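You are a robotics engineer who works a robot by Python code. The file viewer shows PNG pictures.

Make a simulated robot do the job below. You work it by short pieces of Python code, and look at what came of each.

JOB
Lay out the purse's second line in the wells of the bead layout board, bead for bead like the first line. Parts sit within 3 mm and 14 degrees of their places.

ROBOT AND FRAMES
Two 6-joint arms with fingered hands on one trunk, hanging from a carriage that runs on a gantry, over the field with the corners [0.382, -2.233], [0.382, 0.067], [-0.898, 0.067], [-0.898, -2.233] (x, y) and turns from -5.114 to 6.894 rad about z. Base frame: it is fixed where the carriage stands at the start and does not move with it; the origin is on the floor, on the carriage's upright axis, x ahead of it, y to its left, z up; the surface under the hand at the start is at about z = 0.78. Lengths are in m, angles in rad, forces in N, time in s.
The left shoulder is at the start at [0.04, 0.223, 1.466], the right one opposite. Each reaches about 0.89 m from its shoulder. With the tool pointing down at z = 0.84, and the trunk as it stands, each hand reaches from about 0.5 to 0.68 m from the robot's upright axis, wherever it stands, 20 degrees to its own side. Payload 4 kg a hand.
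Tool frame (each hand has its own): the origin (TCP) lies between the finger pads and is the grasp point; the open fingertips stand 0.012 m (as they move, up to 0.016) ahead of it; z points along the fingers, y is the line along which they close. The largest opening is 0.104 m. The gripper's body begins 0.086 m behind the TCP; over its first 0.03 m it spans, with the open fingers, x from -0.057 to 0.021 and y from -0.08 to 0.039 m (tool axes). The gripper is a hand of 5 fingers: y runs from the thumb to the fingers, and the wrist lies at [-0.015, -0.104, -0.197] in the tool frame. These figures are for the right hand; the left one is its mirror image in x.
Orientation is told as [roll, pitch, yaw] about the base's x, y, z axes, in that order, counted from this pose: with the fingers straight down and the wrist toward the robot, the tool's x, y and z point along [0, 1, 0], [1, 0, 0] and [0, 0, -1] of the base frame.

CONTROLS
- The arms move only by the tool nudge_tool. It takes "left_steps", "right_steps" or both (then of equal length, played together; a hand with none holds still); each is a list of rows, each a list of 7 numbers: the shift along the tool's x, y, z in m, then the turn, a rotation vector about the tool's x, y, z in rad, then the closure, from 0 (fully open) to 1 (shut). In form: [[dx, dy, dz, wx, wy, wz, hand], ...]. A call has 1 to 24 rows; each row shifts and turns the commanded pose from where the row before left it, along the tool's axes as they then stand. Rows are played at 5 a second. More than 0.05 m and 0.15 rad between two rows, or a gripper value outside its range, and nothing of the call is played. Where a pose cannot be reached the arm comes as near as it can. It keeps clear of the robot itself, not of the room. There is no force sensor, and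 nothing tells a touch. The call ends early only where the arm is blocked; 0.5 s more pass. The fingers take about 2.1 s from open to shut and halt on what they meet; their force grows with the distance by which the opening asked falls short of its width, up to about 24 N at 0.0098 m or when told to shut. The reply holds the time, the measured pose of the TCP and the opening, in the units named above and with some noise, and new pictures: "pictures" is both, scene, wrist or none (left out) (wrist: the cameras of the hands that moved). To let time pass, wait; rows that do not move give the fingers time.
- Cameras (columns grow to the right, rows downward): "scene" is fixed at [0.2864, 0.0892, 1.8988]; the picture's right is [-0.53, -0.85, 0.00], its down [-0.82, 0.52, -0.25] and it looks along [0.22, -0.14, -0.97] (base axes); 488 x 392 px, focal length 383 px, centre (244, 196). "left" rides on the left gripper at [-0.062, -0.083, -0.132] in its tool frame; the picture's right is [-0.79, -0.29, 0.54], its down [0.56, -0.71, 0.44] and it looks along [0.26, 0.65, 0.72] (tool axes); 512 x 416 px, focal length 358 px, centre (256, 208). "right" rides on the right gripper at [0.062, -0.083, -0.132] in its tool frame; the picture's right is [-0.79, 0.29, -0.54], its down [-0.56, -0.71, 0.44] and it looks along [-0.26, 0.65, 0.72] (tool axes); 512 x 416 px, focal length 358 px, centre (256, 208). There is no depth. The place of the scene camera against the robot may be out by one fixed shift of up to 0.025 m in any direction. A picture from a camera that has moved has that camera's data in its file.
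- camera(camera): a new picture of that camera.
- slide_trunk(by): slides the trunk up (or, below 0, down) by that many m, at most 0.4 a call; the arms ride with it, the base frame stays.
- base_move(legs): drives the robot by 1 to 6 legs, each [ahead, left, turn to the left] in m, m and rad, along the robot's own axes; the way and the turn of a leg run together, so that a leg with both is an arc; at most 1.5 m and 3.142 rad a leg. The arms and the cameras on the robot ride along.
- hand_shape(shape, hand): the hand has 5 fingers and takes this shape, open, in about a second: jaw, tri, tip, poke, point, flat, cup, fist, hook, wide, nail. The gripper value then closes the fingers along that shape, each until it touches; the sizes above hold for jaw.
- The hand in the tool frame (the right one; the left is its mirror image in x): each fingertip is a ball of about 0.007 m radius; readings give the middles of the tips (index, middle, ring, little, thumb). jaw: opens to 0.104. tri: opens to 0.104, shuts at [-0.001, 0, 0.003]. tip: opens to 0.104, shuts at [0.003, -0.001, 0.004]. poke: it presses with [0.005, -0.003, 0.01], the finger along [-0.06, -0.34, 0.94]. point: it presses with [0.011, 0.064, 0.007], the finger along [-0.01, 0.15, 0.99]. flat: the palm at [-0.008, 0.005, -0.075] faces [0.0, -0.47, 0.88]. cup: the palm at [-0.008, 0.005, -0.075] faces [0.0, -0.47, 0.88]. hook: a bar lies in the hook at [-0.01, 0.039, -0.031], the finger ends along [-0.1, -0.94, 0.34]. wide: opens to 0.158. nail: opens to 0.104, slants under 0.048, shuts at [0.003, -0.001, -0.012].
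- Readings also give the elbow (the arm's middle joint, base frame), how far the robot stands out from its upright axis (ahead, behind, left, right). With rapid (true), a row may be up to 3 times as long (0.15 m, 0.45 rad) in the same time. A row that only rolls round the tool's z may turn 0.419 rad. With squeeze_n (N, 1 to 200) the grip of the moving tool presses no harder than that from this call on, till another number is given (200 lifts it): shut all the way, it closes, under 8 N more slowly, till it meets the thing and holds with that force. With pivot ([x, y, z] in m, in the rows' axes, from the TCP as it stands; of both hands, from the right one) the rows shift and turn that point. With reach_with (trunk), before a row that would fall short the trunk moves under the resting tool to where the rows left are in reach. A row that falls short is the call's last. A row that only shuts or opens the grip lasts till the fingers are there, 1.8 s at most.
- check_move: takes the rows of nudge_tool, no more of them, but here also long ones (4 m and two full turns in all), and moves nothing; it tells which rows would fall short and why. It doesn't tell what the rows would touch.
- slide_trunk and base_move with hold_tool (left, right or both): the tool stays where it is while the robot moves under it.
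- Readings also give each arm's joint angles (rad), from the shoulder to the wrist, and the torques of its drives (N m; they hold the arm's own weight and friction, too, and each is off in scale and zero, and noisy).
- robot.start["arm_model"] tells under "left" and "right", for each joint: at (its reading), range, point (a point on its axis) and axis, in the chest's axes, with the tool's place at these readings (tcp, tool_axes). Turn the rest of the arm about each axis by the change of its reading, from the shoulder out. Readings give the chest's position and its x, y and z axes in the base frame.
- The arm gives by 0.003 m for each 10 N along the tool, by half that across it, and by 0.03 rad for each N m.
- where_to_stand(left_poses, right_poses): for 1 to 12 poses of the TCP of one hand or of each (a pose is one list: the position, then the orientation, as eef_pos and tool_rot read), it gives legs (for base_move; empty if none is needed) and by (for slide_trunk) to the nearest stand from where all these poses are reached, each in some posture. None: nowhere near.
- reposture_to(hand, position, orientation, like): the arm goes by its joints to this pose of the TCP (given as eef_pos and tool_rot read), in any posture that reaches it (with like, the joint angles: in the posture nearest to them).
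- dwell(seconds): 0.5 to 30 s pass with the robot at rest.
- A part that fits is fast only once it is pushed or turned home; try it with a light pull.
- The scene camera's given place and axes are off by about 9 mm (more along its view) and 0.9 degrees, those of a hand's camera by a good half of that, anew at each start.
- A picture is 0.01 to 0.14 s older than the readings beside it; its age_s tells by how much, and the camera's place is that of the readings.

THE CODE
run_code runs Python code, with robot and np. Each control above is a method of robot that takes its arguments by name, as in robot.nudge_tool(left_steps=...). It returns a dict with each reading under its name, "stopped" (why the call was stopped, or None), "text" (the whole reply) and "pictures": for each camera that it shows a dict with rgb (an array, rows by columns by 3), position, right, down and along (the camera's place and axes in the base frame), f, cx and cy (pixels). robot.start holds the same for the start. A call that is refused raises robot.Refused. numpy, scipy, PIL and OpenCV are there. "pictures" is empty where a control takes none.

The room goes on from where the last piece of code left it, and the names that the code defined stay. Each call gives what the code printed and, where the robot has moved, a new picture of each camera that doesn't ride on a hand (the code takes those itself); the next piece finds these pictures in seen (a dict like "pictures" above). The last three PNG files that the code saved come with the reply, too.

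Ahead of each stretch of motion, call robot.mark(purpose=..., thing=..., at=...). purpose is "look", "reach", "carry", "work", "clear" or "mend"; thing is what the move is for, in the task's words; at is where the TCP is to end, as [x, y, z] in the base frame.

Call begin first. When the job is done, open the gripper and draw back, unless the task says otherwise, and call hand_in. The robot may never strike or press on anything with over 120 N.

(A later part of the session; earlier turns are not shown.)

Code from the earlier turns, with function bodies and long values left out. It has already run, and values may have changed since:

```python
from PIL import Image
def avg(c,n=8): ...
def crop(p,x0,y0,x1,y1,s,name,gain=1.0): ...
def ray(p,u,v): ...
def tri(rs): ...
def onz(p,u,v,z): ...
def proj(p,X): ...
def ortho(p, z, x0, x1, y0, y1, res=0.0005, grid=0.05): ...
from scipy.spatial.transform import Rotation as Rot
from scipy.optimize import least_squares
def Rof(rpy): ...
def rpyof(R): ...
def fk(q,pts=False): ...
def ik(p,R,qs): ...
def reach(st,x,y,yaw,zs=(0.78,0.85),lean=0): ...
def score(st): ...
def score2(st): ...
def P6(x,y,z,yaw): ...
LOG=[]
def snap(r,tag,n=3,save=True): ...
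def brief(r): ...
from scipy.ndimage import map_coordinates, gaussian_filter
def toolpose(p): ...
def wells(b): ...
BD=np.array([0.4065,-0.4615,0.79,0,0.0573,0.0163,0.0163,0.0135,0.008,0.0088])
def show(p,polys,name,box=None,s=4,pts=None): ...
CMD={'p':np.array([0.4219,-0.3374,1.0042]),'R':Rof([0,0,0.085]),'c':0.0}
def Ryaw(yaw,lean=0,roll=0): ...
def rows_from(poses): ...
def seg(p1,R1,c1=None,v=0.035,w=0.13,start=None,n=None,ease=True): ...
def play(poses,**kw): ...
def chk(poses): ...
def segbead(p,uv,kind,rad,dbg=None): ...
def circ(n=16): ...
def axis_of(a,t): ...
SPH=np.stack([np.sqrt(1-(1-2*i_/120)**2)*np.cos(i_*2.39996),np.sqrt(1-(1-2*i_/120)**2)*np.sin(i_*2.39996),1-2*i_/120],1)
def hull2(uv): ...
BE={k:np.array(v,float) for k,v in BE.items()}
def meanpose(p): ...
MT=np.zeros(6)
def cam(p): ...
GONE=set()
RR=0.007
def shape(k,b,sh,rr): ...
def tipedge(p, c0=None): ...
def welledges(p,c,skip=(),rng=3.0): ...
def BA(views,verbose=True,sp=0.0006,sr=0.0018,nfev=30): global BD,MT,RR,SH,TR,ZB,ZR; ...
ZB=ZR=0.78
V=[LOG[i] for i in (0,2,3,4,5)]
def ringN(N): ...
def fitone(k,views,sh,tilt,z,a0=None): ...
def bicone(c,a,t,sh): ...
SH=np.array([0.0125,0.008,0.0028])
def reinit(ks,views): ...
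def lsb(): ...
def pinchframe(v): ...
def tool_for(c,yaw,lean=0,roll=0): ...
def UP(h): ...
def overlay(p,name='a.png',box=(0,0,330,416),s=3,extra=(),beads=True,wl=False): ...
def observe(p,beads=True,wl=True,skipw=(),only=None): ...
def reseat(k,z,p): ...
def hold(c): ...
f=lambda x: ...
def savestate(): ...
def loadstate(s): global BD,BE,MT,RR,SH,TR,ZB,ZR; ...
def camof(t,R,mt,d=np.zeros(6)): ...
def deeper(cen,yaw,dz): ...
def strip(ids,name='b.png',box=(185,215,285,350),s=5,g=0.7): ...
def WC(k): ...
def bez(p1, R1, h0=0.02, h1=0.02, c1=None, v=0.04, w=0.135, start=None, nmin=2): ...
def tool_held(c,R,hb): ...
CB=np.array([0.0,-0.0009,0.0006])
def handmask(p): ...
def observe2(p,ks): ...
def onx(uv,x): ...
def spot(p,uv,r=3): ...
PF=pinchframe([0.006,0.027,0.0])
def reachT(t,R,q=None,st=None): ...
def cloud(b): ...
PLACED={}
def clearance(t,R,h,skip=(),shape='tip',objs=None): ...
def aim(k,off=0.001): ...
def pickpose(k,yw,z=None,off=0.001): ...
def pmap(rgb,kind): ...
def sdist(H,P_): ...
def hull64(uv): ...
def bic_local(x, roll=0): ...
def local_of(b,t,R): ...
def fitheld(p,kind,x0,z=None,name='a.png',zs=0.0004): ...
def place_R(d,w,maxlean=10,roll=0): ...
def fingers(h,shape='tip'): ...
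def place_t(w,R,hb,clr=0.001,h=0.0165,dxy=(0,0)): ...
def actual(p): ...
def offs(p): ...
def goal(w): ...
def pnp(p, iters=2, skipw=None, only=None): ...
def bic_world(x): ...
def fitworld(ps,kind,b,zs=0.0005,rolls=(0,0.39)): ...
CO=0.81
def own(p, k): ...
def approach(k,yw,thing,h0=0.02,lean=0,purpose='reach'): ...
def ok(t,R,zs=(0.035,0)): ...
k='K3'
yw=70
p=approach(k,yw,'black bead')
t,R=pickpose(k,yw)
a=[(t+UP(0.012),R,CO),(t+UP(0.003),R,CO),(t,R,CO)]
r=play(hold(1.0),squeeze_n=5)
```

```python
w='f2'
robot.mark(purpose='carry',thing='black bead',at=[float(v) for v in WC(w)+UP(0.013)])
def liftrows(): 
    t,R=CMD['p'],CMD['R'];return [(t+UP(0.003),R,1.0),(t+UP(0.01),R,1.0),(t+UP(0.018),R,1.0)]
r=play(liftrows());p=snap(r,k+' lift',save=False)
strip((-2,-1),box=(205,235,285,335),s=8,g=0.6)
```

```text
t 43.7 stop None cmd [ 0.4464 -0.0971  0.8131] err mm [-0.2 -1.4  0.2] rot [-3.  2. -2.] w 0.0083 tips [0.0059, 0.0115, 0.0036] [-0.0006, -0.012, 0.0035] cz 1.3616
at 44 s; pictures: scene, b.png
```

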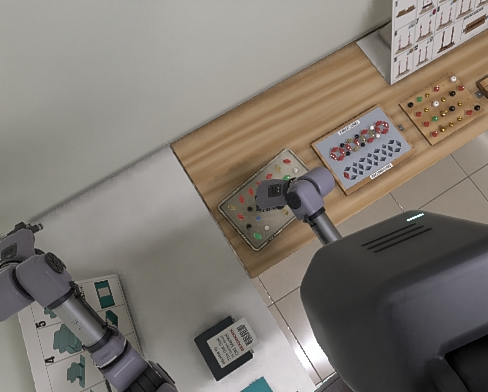

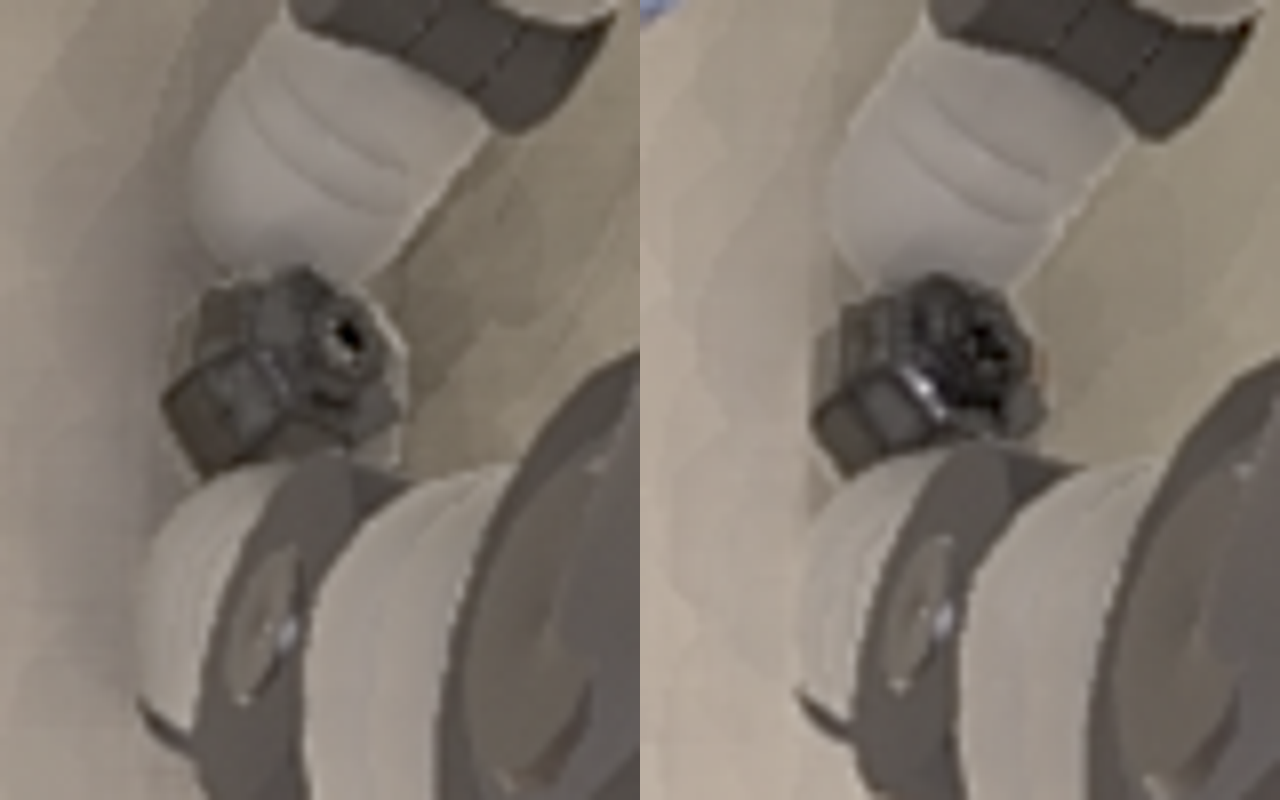

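```python
def held_round(uv,z=0.0055):
    c0=camof(np.zeros(3),np.eye(3),MT);o,d=ray(c0,*uv);return o+d*(z-o[2])/d[2]
def show_round(p,hb,name=None):
    c0=camof(np.zeros(3),np.eye(3),MT);q=dict(p);q['rgb']=255*(p['rgb']/255)**0.65;up=meanpose(p)[1].T@UP(0.0066)
    return show(q,[hull2(proj(c0,hb+SPH*0.0072))],name,(205,245,275,325),8,[proj(c0,hb+up)])
def carry(w,R,hb,thing,h0=0.04):
    t,drop=place_t(w,R,hb);print('place',t,'drop',round(drop*1000,1))
    robot.mark(purpose='carry',thing=thing,at=[float(v) for v in t])
    a=bez(t+UP(0.016),R,h0,0.025,v=0.036);txt=robot.check_move(right_steps=rows_from(a+[(t,R,1.0)]))['text'];assert 'every row' in txt,txt
    r=play(a);p=snap(r,w+' hover',save=False);pnp(p);print('offs',(offs(p)*1000).round(1),len(p['ob']),len(p['we']))
    return p
def placedpolys(p):return [hull2(proj(cam(p),shape(k,b,SH,RR))) for k,b in PLACED.items() if (b[:3]-cam(p)['position'])@cam(p)['along']>0.05]
GONE.add(k);hb=held_round((241.3,284.4));print(hb);im=show_round(p,hb)
R=Ryaw(45)@PF.T
p=carry(w,R,hb,'black bead');Image.fromarray(np.hstack([im,show_round(p,hb)])).save('b.png');overlay(p,wl=True,extra=placedpolys(p));
```

```text
[ 0.0022 -0.0012  0.0055]
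place [ 0.4245 -0.459   0.8088] drop 3.8
t 47.3 stop None cmd [ 0.4245 -0.459   0.8248] err mm [-0.6 -0.2  0.5] rot [1. 2. 0.] w 0.0057 tips [0.0057, 0.0099, 0.0053] [-0.0006, -0.0119, 0.0037] cz 1.3616
offs [-0.5  0.  -0. ] 0 164
at 47 s; pictures: scene, b.png, a.png
```

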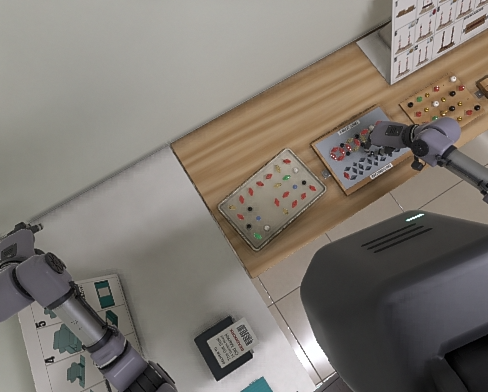

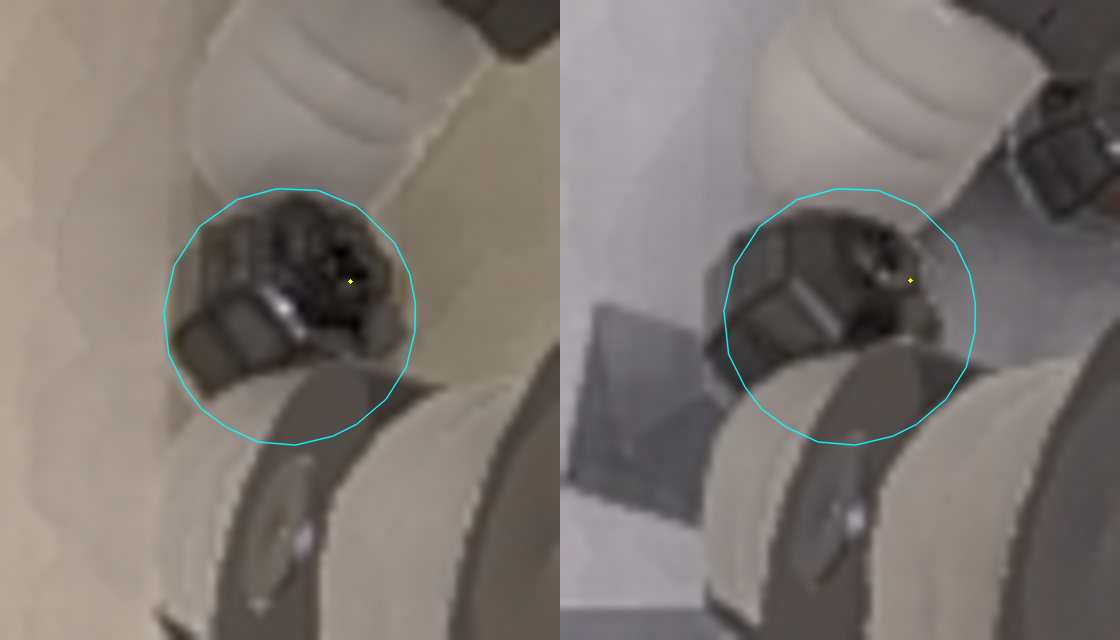

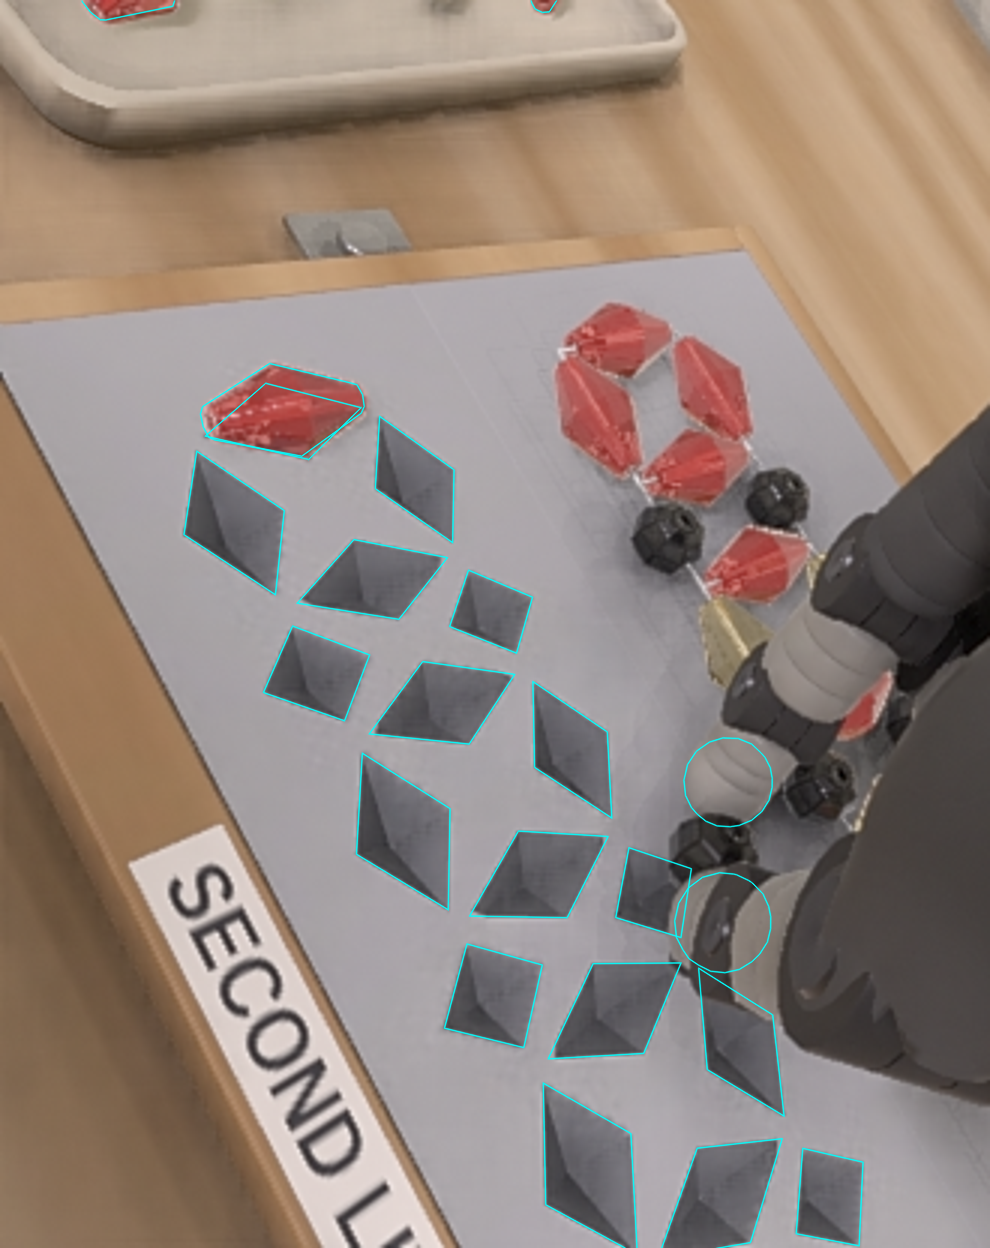

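```python
def setdown(w,R,hb,p,thing,clr=0.001,dxy=(0,0),h=0.0175):
    t,drop=place_t(w,R,hb,clr=clr,dxy=dxy,h=h);t=t-offs(p)*0.8;print('set',t,'drop',round(drop*1000,1))
    t0,R0_=CMD['p'],CMD['R'];Rm=R0_@Rot.from_rotvec(0.6*Rot.from_matrix(R0_.T@R).as_rotvec()).as_matrix()
    r=play([(t+UP(0.008)+0.3*np.r_[(t0-t)[:2],0],Rm,1.0),(t+UP(0.002),R,1.0),(t,R,1.0)]);snap(r,w+' down',n=1,save=False)
    robot.mark(purpose='clear',thing=thing,at=[float(v) for v in t+UP(0.03)])
    r=play([(t,R,CO),(t+UP(0.006),R,CO),(t+UP(0.018),R,CO),(t+UP(0.03),R,CO)]);p=snap(r,w+' after',save=False)
    PLACED[w]=goal(w);pnp(p);return p
def after(p,w,name='a.png'):
    c=cam(p);uv=proj(c,goal(w)[:3]);u,v=int(uv[0]),int(uv[1]);q=dict(p);q['rgb']=255*(p['rgb']/255)**0.65
    pts=[proj(c,goal(k)+UP(0.0066)) for k in PLACED if k[0] in 'fn']
    return show(q,[hull2(proj(c,shape(k,goal(k),SH,0.0072))) for k in PLACED if np.linalg.norm(goal(k)[:2]-goal(w)[:2])<0.07],name,(u-55,v-55,u+55,v+55),6,pts)
V.append(p)
hb=held_round((237.8,285.3),0.0078);print(hb)
p=setdown(w,R,hb,p,'black bead');after(p,w);Image.fromarray(show_round(LOG[-2],hb)).save('b.png')
```

```text
[ 0.0027 -0.0012  0.0078]
set [ 0.4252 -0.4594  0.8088] drop 1.6
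t 48.1 stop None cmd [ 0.4252 -0.4594  0.8088] err mm [-0.4 -0.6  0.2] rot [ 2.  0. -1.] w 0.0056 tips [0.0057, 0.0099, 0.0053] [-0.0006, -0.0119, 0.0037] cz 1.3616
t 50.5 stop None cmd [ 0.4252 -0.4594  0.8388] err mm [-1.8  0.5  0.4] rot [ 1.  1. -2.] w 0.0206 tips [0.0077, 0.0173, 0.0041] [-0.0005, -0.0184, 0.0038] cz 1.3616
at 51 s; pictures: scene, a.png, b.png
```

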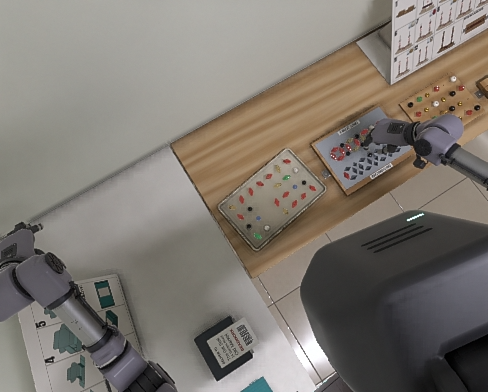

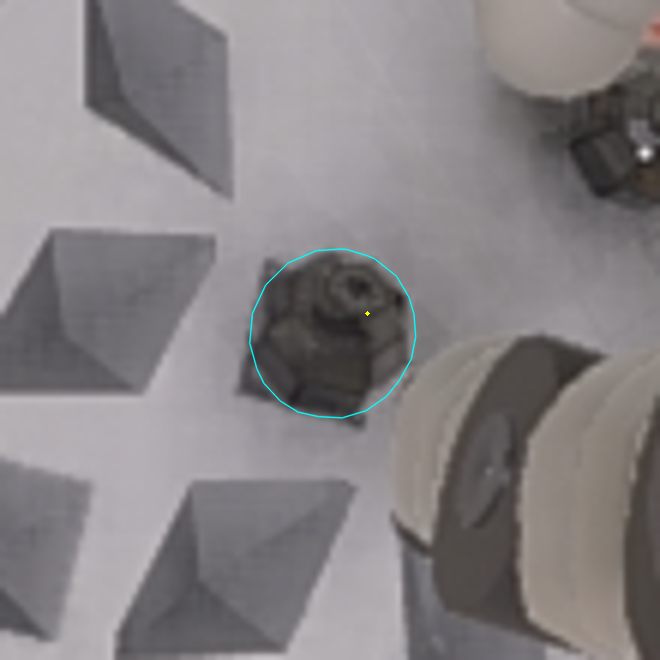

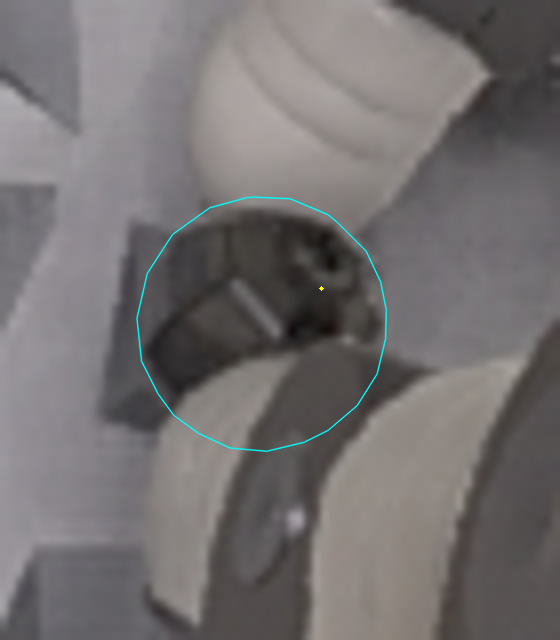

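```python
HH=0.0064
def hole_axis(c,cen,uv):
    o,d=ray(c,*uv);m=o-cen;b=m@d;disc=b*b-(m@m-HH**2);X=o+d*(-b-np.sqrt(max(disc,0)));a=(X-cen)/np.linalg.norm(X-cen);return a
def rmodel(ph=0,R=np.eye(3),r=0.0071,hb_=0.0028,rt=0.003):
    a=ph+(np.arange(8)+.5)*np.pi/4;ring=np.stack([np.cos(a),np.sin(a),0*a],1)
    return np.vstack([ring*rt+UP(HH),ring*r+UP(hb_),ring*r-UP(hb_),ring*rt-UP(HH)])@R.T
REDG=[(8*j+i,8*j+(i+1)%8) for j in range(4) for i in range(8)]+[(8*j+i,8*j+8+i) for j in range(3) for i in range(8)]
from scipy.spatial import ConvexHull
def wire(c,cen,ph,R):
    Vv=cen+rmodel(ph,R);uv=proj(c,Vv);eq=ConvexHull(Vv).equations;vis=eq[eq[:,:3]@c['position']+eq[:,3]>0]
    on=np.abs(Vv@vis[:,:3].T+vis[:,3])<1e-6
    return [uv[[i,j]] for i,j in REDG if (on[i]&on[j]).any()]
def Rtilt(a): 
    v=np.cross([0,0,1.],a);s=np.linalg.norm(v);return Rot.from_rotvec(v/max(s,1e-9)*np.arctan2(s,a[2])).as_matrix()
def zoom(p,uv,polys=(),n=22,s=12,g=0.5,pts=None):
    q=dict(p);q['rgb']=255*(p['rgb']/255)**g;u,v=int(uv[0]),int(uv[1]);return show(q,list(polys),None,(u-n,v-n,u+n,v+n),s,pts)
c=cam(p);cen=goal('f2');uv=proj(c,cen);hole=np.array([int(uv[0])-55+358/6,int(uv[1])-55+286/6])
ax=hole_axis(c,cen,hole);print(ax,np.degrees(np.arccos(ax[2])),np.degrees(np.arctan2(ax[1],ax[0])))
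q=[x for x in LOG if x['tag']=='K3 down'][0];pnp(q,only=['K2','R6','B1','V2','R8']);cq=cam(q);uq=proj(cq,BE['K3'])
Image.fromarray(np.vstack([np.hstack([zoom(p,uv),zoom(p,uv,wire(c,cen,np.radians(0),Rtilt(ax))),zoom(p,uv,wire(c,cen,np.radians(22),Rtilt(ax)))]),np.hstack([zoom(q,uq),zoom(q,uq,wire(cq,BE['K3'],0,np.eye(3))),zoom(q,uq,wire(cq,BE['K3'],np.radians(22),np.eye(3)))])])).save('a.png')
```

```text
[0.1464 0.3682 0.9181] 23.34401927254981 68.32501456301202
at 51 s; pictures: a.png
```

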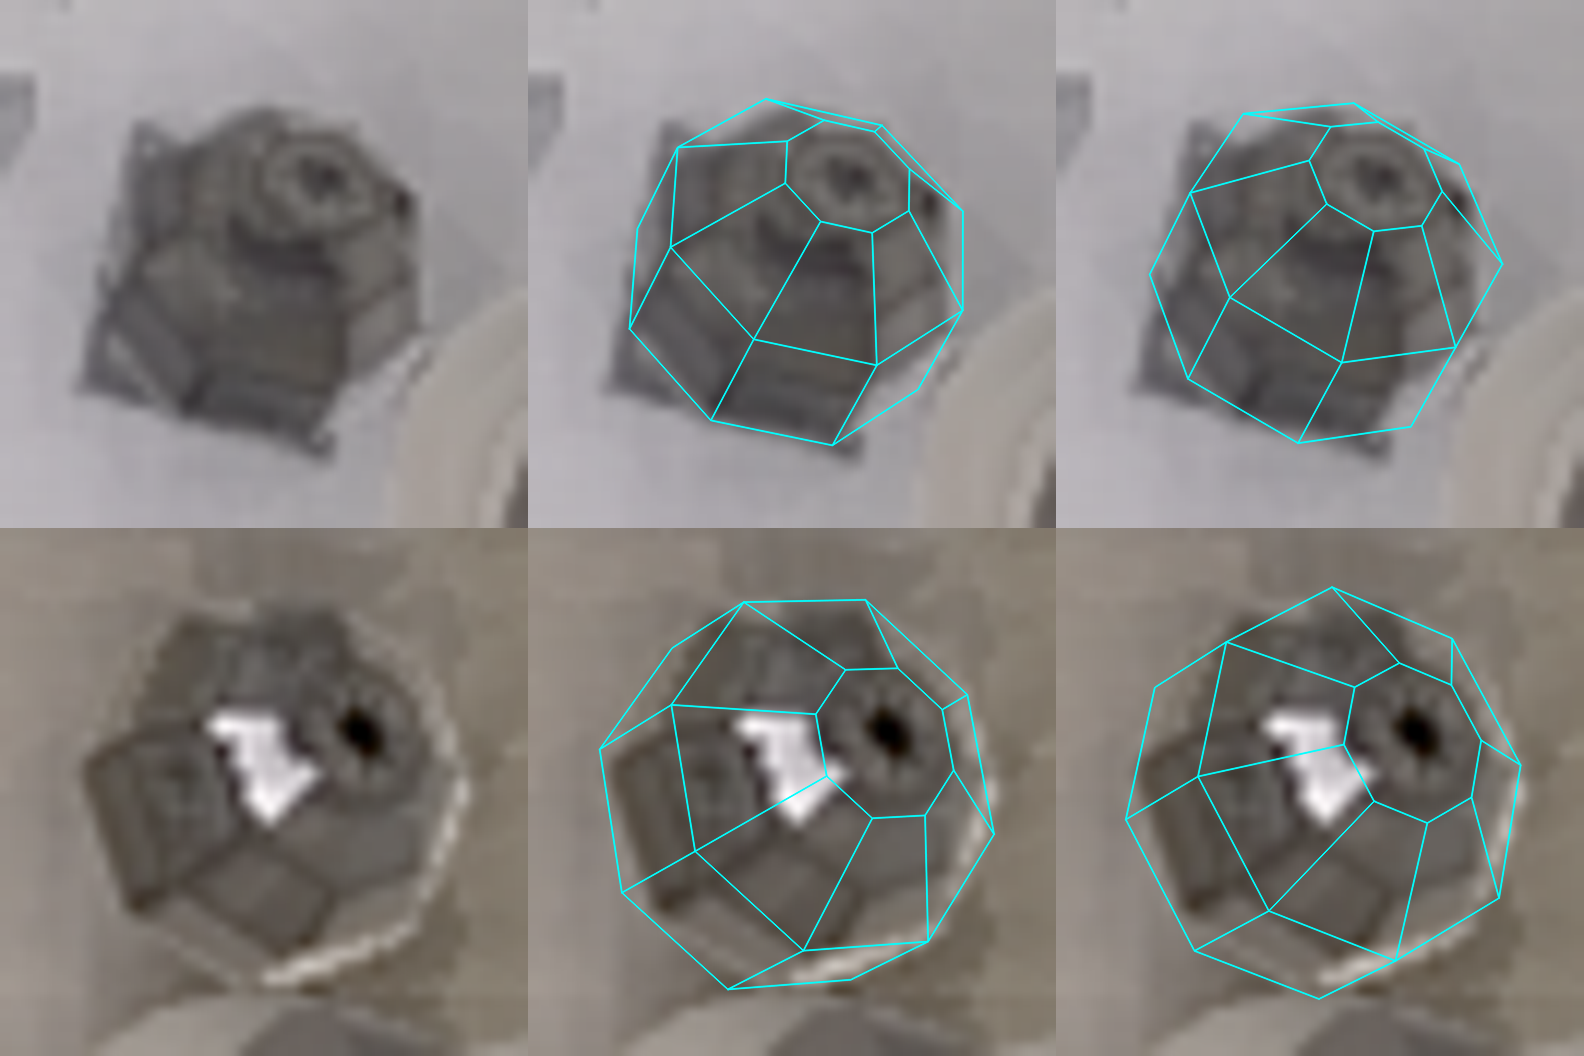

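```python
PM=np.array([0.0028,-0.0014,0.0035])
def pose_at(cen,R,hb): return np.array(cen)-R@hb-CB
def lowest(t,R,hs=(0.0125,0.0175)): return min(((F[:,:3]@R.T)[:,2]+t[2]+CB[2]-F[:,3]).min() for F in map(fingers,hs))
def grip_in_well(cen,R,clr=0.0):
    # pinch line as low as the board allows, straight above the bead along the tool's z
    for dz in np.arange(0.002,0.012,0.0001):
        hb=PM+[0,0,dz];t=pose_at(cen,R,hb)
        if lowest(t,R)>=BD[2]+clr:return t,hb
yw=np.degrees(np.arctan2(ax[1],ax[0]))-90;tl=np.degrees(np.arccos(ax[2]))
Ra=Ryaw(yw,-tl/2)@PF.T;Rb=Ryaw(yw,tl/2)@PF.T;print(Rb@Ra.T@ax)
ta,hb=grip_in_well(cen,Ra,0.0);print(ta,hb,lowest(pickpose('K1',70,0.7961)[0],Ryaw(70)@PF.T))
robot.mark(purpose='mend',thing='black bead',at=[float(v) for v in ta])
a=bez(ta+UP(0.016),Ra,0.005,0.01,w=0.135);chk(a+[(ta,Ra,CO),(ta,Rb,CO)])
r=play(a);p=snap(r,'f2 regrip hover',save=False);pnp(p);print(offs(p)*1000,len(p['we']))
c=cam(p);uv=proj(c,cen)
Image.fromarray(np.hstack([zoom(p,uv,pts=[uv,proj(c,cen+ax*HH)]),zoom(p,uv,[hull2(proj(c,cen+SPH*0.0069))])])).save('a.png')
```

```text
[-0. -0.  1.]
[ 0.4226 -0.4591  0.8089] [ 0.0028 -0.0014  0.009 ] 0.7845000000000001
every row is in reach
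right fingertips at the last pose, as now bent (base frame): [[0.44, -0.463, 0.806], [0.41, -0.475, 0.854], [0.398, -0.488, 0.859], [0.386, -0.5, 0.862], [0.407, -0.45, 0.807]]
t 53.2 stop None cmd [ 0.4226 -0.4591  0.8249] err mm [-1.6 -1.1  0.8] rot [ 2. -0. -2.] w 0.0206 tips [0.0077, 0.0173, 0.0041] [-0.0005, -0.0184, 0.0038] cz 1.3617
[-0.2718 -0.5558  0.1083] 111
at 53 s; pictures: scene, a.png
```

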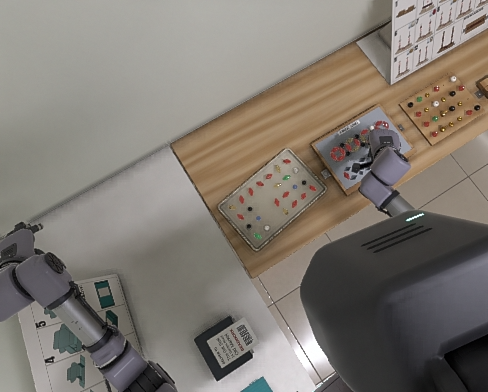

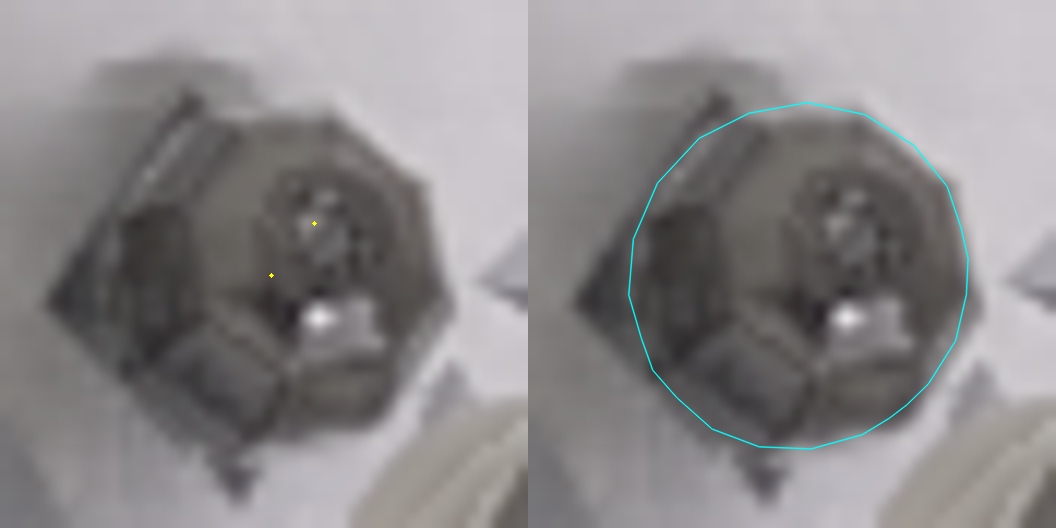

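```python
Ra=Ryaw(yw,-2)@PF.T;Rb=Ryaw(yw,tl-2)@PF.T
ta,hb=grip_in_well(cen,Ra,-0.0008);ta[:2]-=offs(p)[:2]*0.8;print(ta,hb)
a=seg(ta+UP(0.003),Ra,n=2)+[(ta,Ra,CO)]
r=play(a);snap(r,'f2 regrip down',save=False);print(r['right_joint torques'],p['r']['right_joint torques'])
r=play(hold(1.0)+[(ta+UP(0.002),Ra,1.0),(ta+UP(0.004),Ra,1.0)],squeeze_n=3);p=snap(r,'f2 regrip lift',save=False)
strip((-2,-1),box=(205,235,285,335),s=8,g=0.6)
```

```text
[ 0.4222 -0.4601  0.8071] [ 0.0028 -0.0014  0.0076]
t 54.2 stop None cmd [ 0.4222 -0.4601  0.8071] err mm [-0.5 -1.4  1.1] rot [-2. -1. -5.] w 0.0207 tips [0.0077, 0.0173, 0.0041] [-0.0005, -0.0184, 0.0038] cz 1.3617
[4.49, 7.69, 1.1, 5.67, -1.11, 0.46, -0.07] [4.59, 6.97, 0.88, 6.9, -1.31, 0.28, 0.02]
t 55.3 stop None cmd [ 0.4222 -0.4601  0.8111] err mm [-0.3 -1.3 -1. ] rot [-5.  0. -4.] w 0.0056 tips [0.0063, 0.0104, 0.0043] [-0.0004, -0.0105, 0.0032] cz 1.3616
at 55 s; pictures: scene, b.png
```

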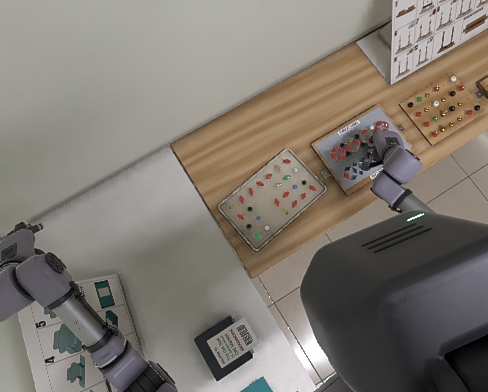

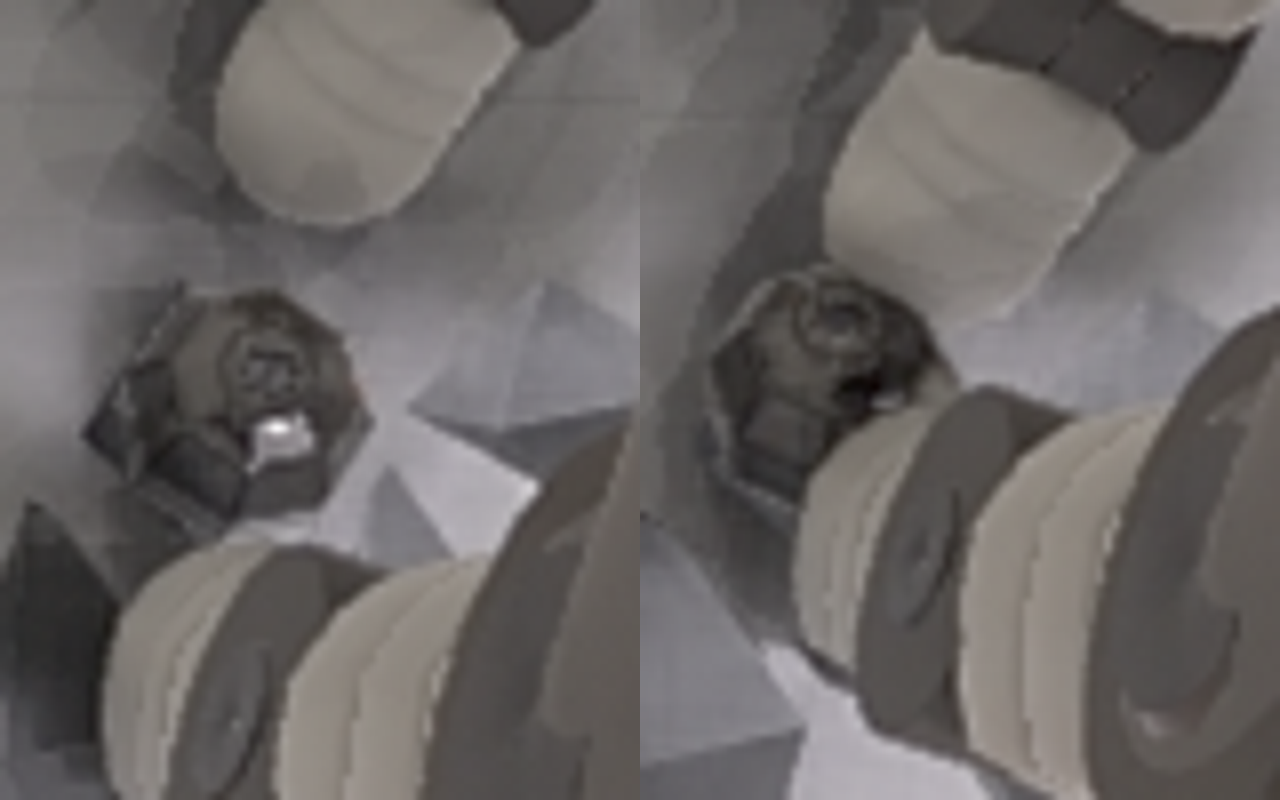

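```python
snap(r,'f2 x',save=False)
t,R=CMD['p'].copy(),CMD['R'].copy()
r=play([(t,R,CO),(t+UP(0.004),R,CO)]);p=snap(r,'f2 reopened',save=False);pnp(p)
c=cam(p);uv=proj(c,cen)
strip((-2,-1),box=(195,235,285,335),s=7,g=0.6)
Image.fromarray(np.hstack([zoom(p,uv,pts=[uv,proj(c,cen+UP(HH))],n=26),zoom(p,uv,[hull2(proj(c,cen+SPH*0.0069)),proj(c,wells(BD)['f2'])],n=26)])).save('a.png')
```

```text
t 57.0 stop None cmd [ 0.4222 -0.4601  0.8151] err mm [-1.6 -2.1 -0. ] rot [-5.  1. -1.] w 0.019 tips [0.0071, 0.0156, 0.0037] [0.0006, -0.0176, 0.0022] cz 1.3617
at 57 s; pictures: scene, b.png, a.png
```

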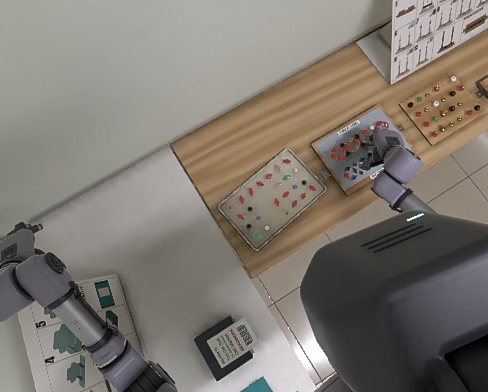

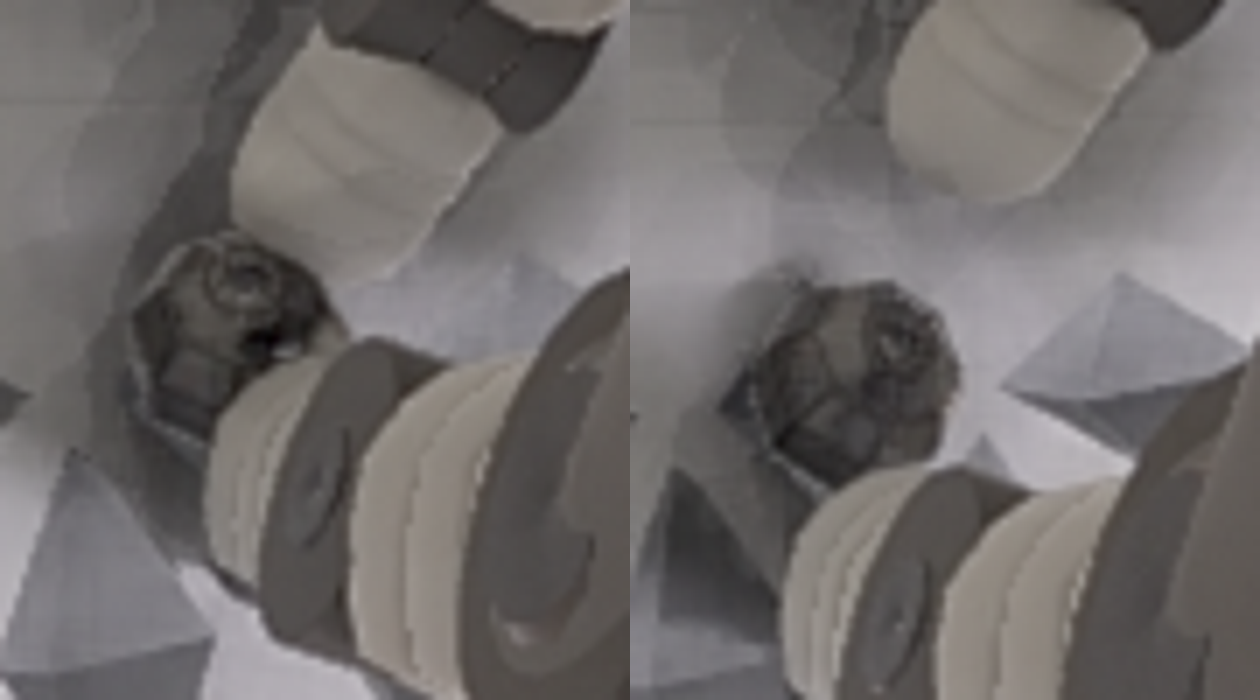

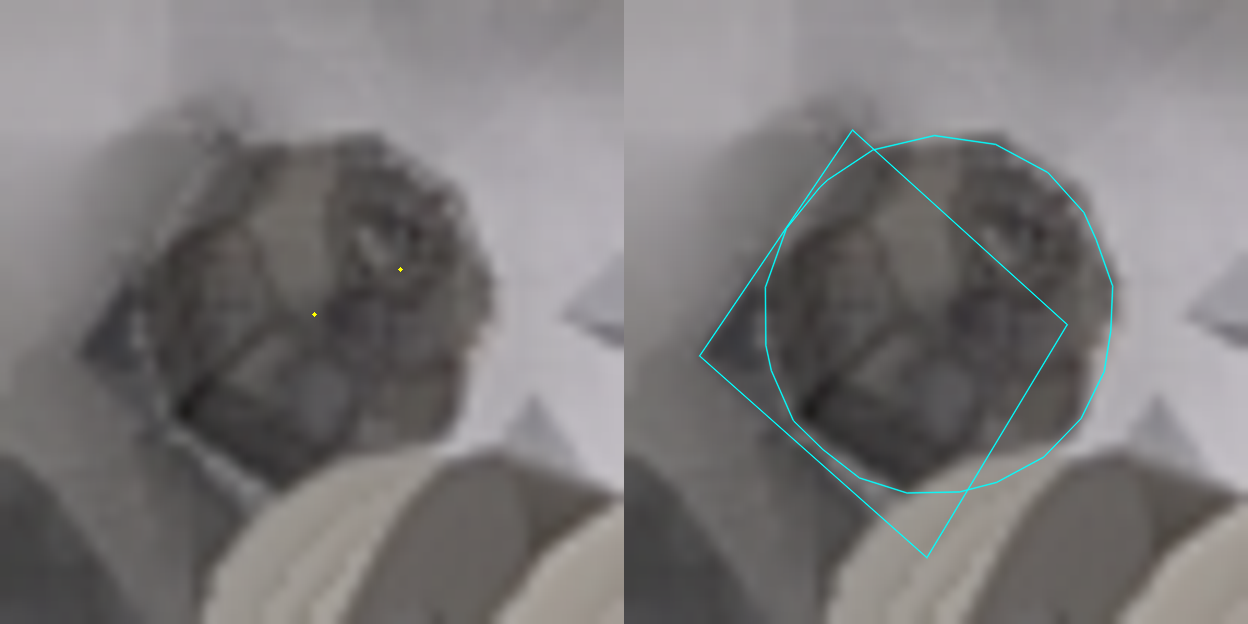

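```python
def rmodel(ph=0,R=np.eye(3),prof=((0.0027,0.0063),(0.0059,0.0034),(0.007,0))):
    a=ph+(np.arange(8)+.5)*np.pi/4;ring=np.stack([np.cos(a),np.sin(a),0*a],1);pr=list(prof)+[(r,-z) for r,z in prof[1::-1]]
    return np.vstack([ring*r+UP(z) for r,z in pr])@R.T
REDG=[(8*j+i,8*j+(i+1)%8) for j in range(5) for i in range(8)]+[(8*j+i,8*j+8+i) for j in range(4) for i in range(8)]
HH=0.0063
p8=avg('right',10);p['rgb']=p8['rgb']
hole=np.array([int(uv[0])-26+393/12,int(uv[1])-26+237/12])
for dc in ([0,0,0],[0.0003,0,0],[0,0,0.0004]):
    ax=hole_axis(c,cen+dc,hole);print(ax,np.degrees(np.arccos(ax[2])),np.degrees(np.arctan2(ax[1],ax[0])))
ax=hole_axis(c,cen,hole)
Image.fromarray(np.vstack([np.hstack([zoom(p,uv),zoom(p,uv,wire(c,cen,np.radians(0),Rtilt(ax))),zoom(p,uv,wire(c,cen,np.radians(-12),Rtilt(ax)))]),np.hstack([zoom(q,uq),zoom(q,uq,wire(cq,BE['K3'],0,np.eye(3))),zoom(q,uq,wire(cq,BE['K3'],np.radians(6),np.eye(3)))])])).save('a.png')
```

```text
[ 0.2128 -0.0168  0.977 ] 12.32376252565339 -4.509743084341271
[ 0.1628 -0.0102  0.9866] 9.389714550767733 -3.5848669671349
[0.1967 0.0286 0.98  ] 11.466336045033437 8.285586546188407
at 57 s; pictures: a.png
```

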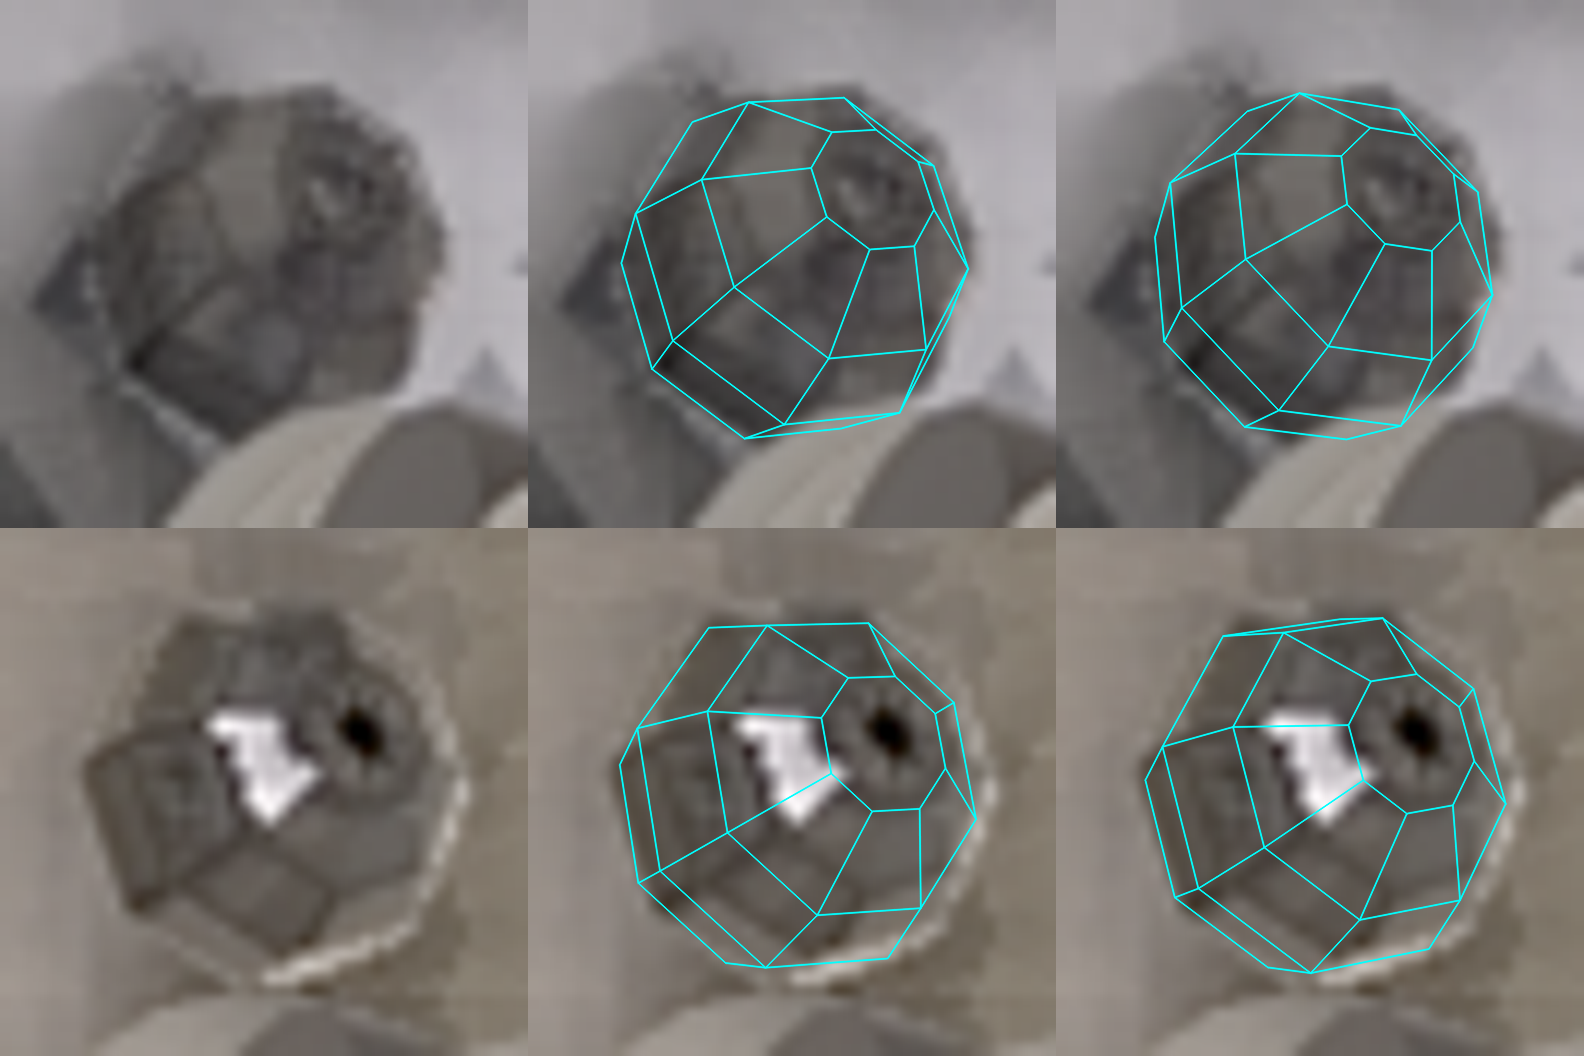

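```python
def round_edges(p,cen,c=None,rng=4,mask=True):
    c=c or cam(p);H=hull64(proj(c,cen+SPH*0.007));uv=proj(c,cen);out=[];ts=np.arange(-rng,rng+.01,0.25);m=handmask(p);g=np.log(p['rgb']+5)
    for a in np.arange(32)*np.pi/16:
        n=np.array([np.cos(a),np.sin(a)]);rad=((H-uv)@n).max();P_=uv+np.outer(rad+ts,n)
        if P_.min()<2 or P_[:,0].max()>509 or P_[:,1].max()>413 or (mask and m[P_[:,1].astype(int),P_[:,0].astype(int)].any()):continue
        pr=np.stack([map_coordinates(g[...,j],[P_[:,1]-.5,P_[:,0]-.5],order=1) for j in range(3)],1).mean(1);out.append((P_,np.gradient(gaussian_filter(pr,2))))
    return out
def fit_round(ps,cen,sign,z=None,rng=4):
    data=[]
    for p in ps:
        c=cam(p)
        if (cen-c['position'])@c['along']<0.08:continue
        E=round_edges(p,cen,c,rng)
        if len(E)<14:continue
        U=[P_[np.argmax(sign*gr)] for P_,gr in E];data.append((c['position'],np.array([ray(c,*u)[1] for u in U])))
    if not data:return None
    def f(x):return np.r_[np.concatenate([(np.linalg.norm(np.cross(D,x[:3]-o),axis=1)-x[3])/0.0004 for o,D in data]),(x[2]-(cen[2] if z is None else z))/0.0002,(x[3]-0.0069)/0.0002]
    s=least_squares(f,np.r_[cen,0.007],x_scale=0.001,loss='soft_l1');return s.x,len(data)
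for k in('W1','W2'):
    for it in range(2):
        x,n=fit_round([q for q in LOG if 'd' in q],BE[k],-1,ZR);print(k,x,n,(x[:3]-BE[k])*1000);BE[k]=x[:3]
k='W1';yw=55
p=approach(k,yw,'white bead',h0=0.04);c=cam(p);uv=proj(c,BE[k])
Image.fromarray(np.hstack([zoom(p,uv,pts=[uv,proj(c,BE[k]+UP(HH))],n=26,g=0.9),zoom(p,uv,[hull2(proj(c,BE[k]+SPH*0.007))],n=26,g=0.9)])).save('a.png')
```

```text
W1 [ 0.5035 -0.2384  0.7912  0.0071] 8 [-0.1076 -0.1079  0.1418]
W1 [ 0.5035 -0.2384  0.7912  0.0071] 8 [-0.0038  0.0227 -0.0001]
W2 [ 0.3988 -0.068   0.791   0.0071] 5 [ 0.091   0.256  -0.0885]
W2 [ 0.3988 -0.068   0.791   0.0071] 5 [ 0.0049  0.0045 -0.017 ]
t 59.8 stop None cmd [ 0.5064 -0.2386  0.8195] err mm [-0.8 -1.7 -0.5] rot [ 4. -4. -3.] w 0.019 tips [0.0071, 0.0156, 0.0037] [0.0006, -0.0176, 0.0022] cz 1.3616
offs [-0.7  0.1 -0.1] n 10 own None None clear (np.float64(12.3), 'V1')
at 60 s; pictures: scene, a.png
```

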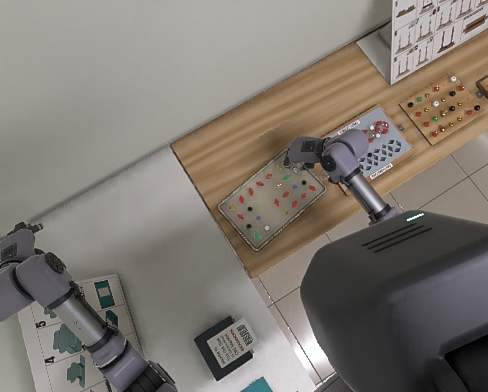

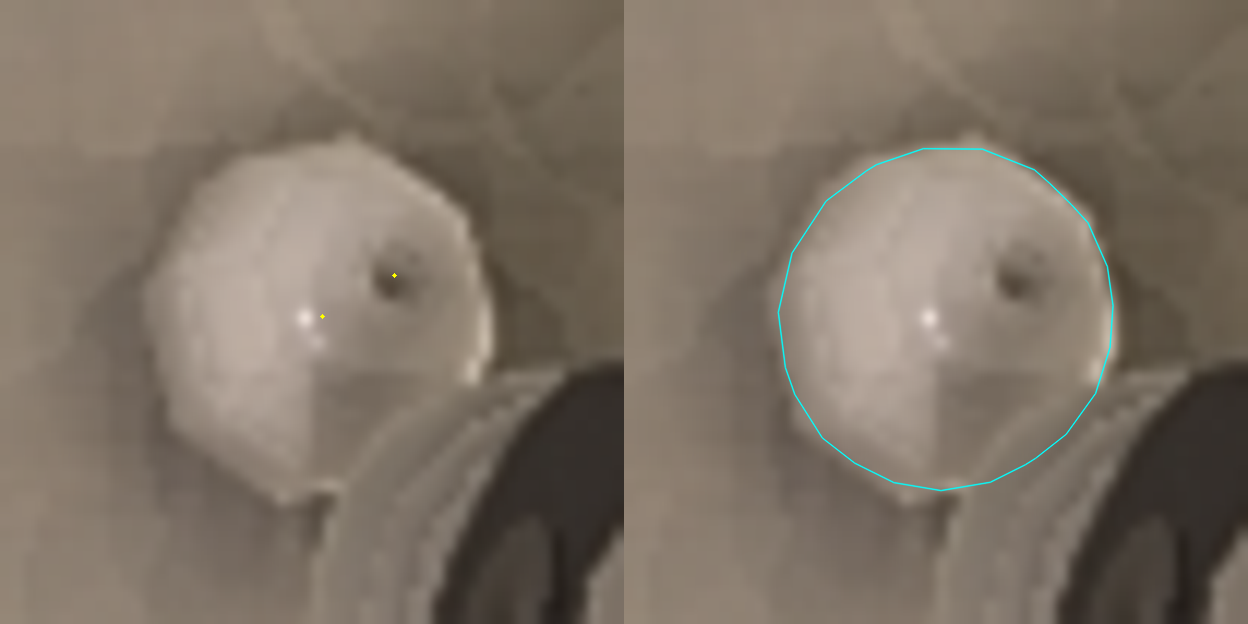

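```python
PM=np.array([0.0025,-0.0014,0.0035]);ZT=0.7953
def grab(k,yw,p,thing,to,sq=5,z=None,pose=None):
    t,R=pose or pickpose(k,yw,z);t=t.copy();t[:2]-=offs(p)[:2]*0.8
    r=play([(t+UP(0.012),R,CO),(t+UP(0.003),R,CO),(t,R,CO)]);q=snap(r,k+' down',n=1,save=False);print('elbow',r['right_joint torques'][3],p['r']['right_joint torques'][3])
    robot.mark(purpose='carry',thing=thing,at=[float(v) for v in WC(to)+UP(0.013)])
    r=play(hold(1.0)+hold(1.0)+liftrows(),squeeze_n=sq);p=snap(r,k+' lift',save=False);GONE.add(k)
    return q,p
w='f3'
q,p=grab(k,yw,p,'white bead',w)
strip((-2,-1),box=(205,235,285,335),s=8,g=0.8)
```

```text
t 60.7 stop None cmd [ 0.5068 -0.2384  0.7953] err mm [ 0.4 -1.   0.3] rot [ 4. -4. -4.] w 0.0191 tips [0.0071, 0.0156, 0.0037] [0.0006, -0.0176, 0.0022] cz 1.3617
elbow 7.14 7.85
t 62.7 stop None cmd [ 0.5068 -0.2384  0.8133] err mm [ 0.2  0.  -0.1] rot [ 3. -4. -6.] w 0.0122 tips [0.0061, 0.0104, 0.0041] [-0.001, -0.0118, 0.0029] cz 1.3616
at 63 s; pictures: scene, b.png
```

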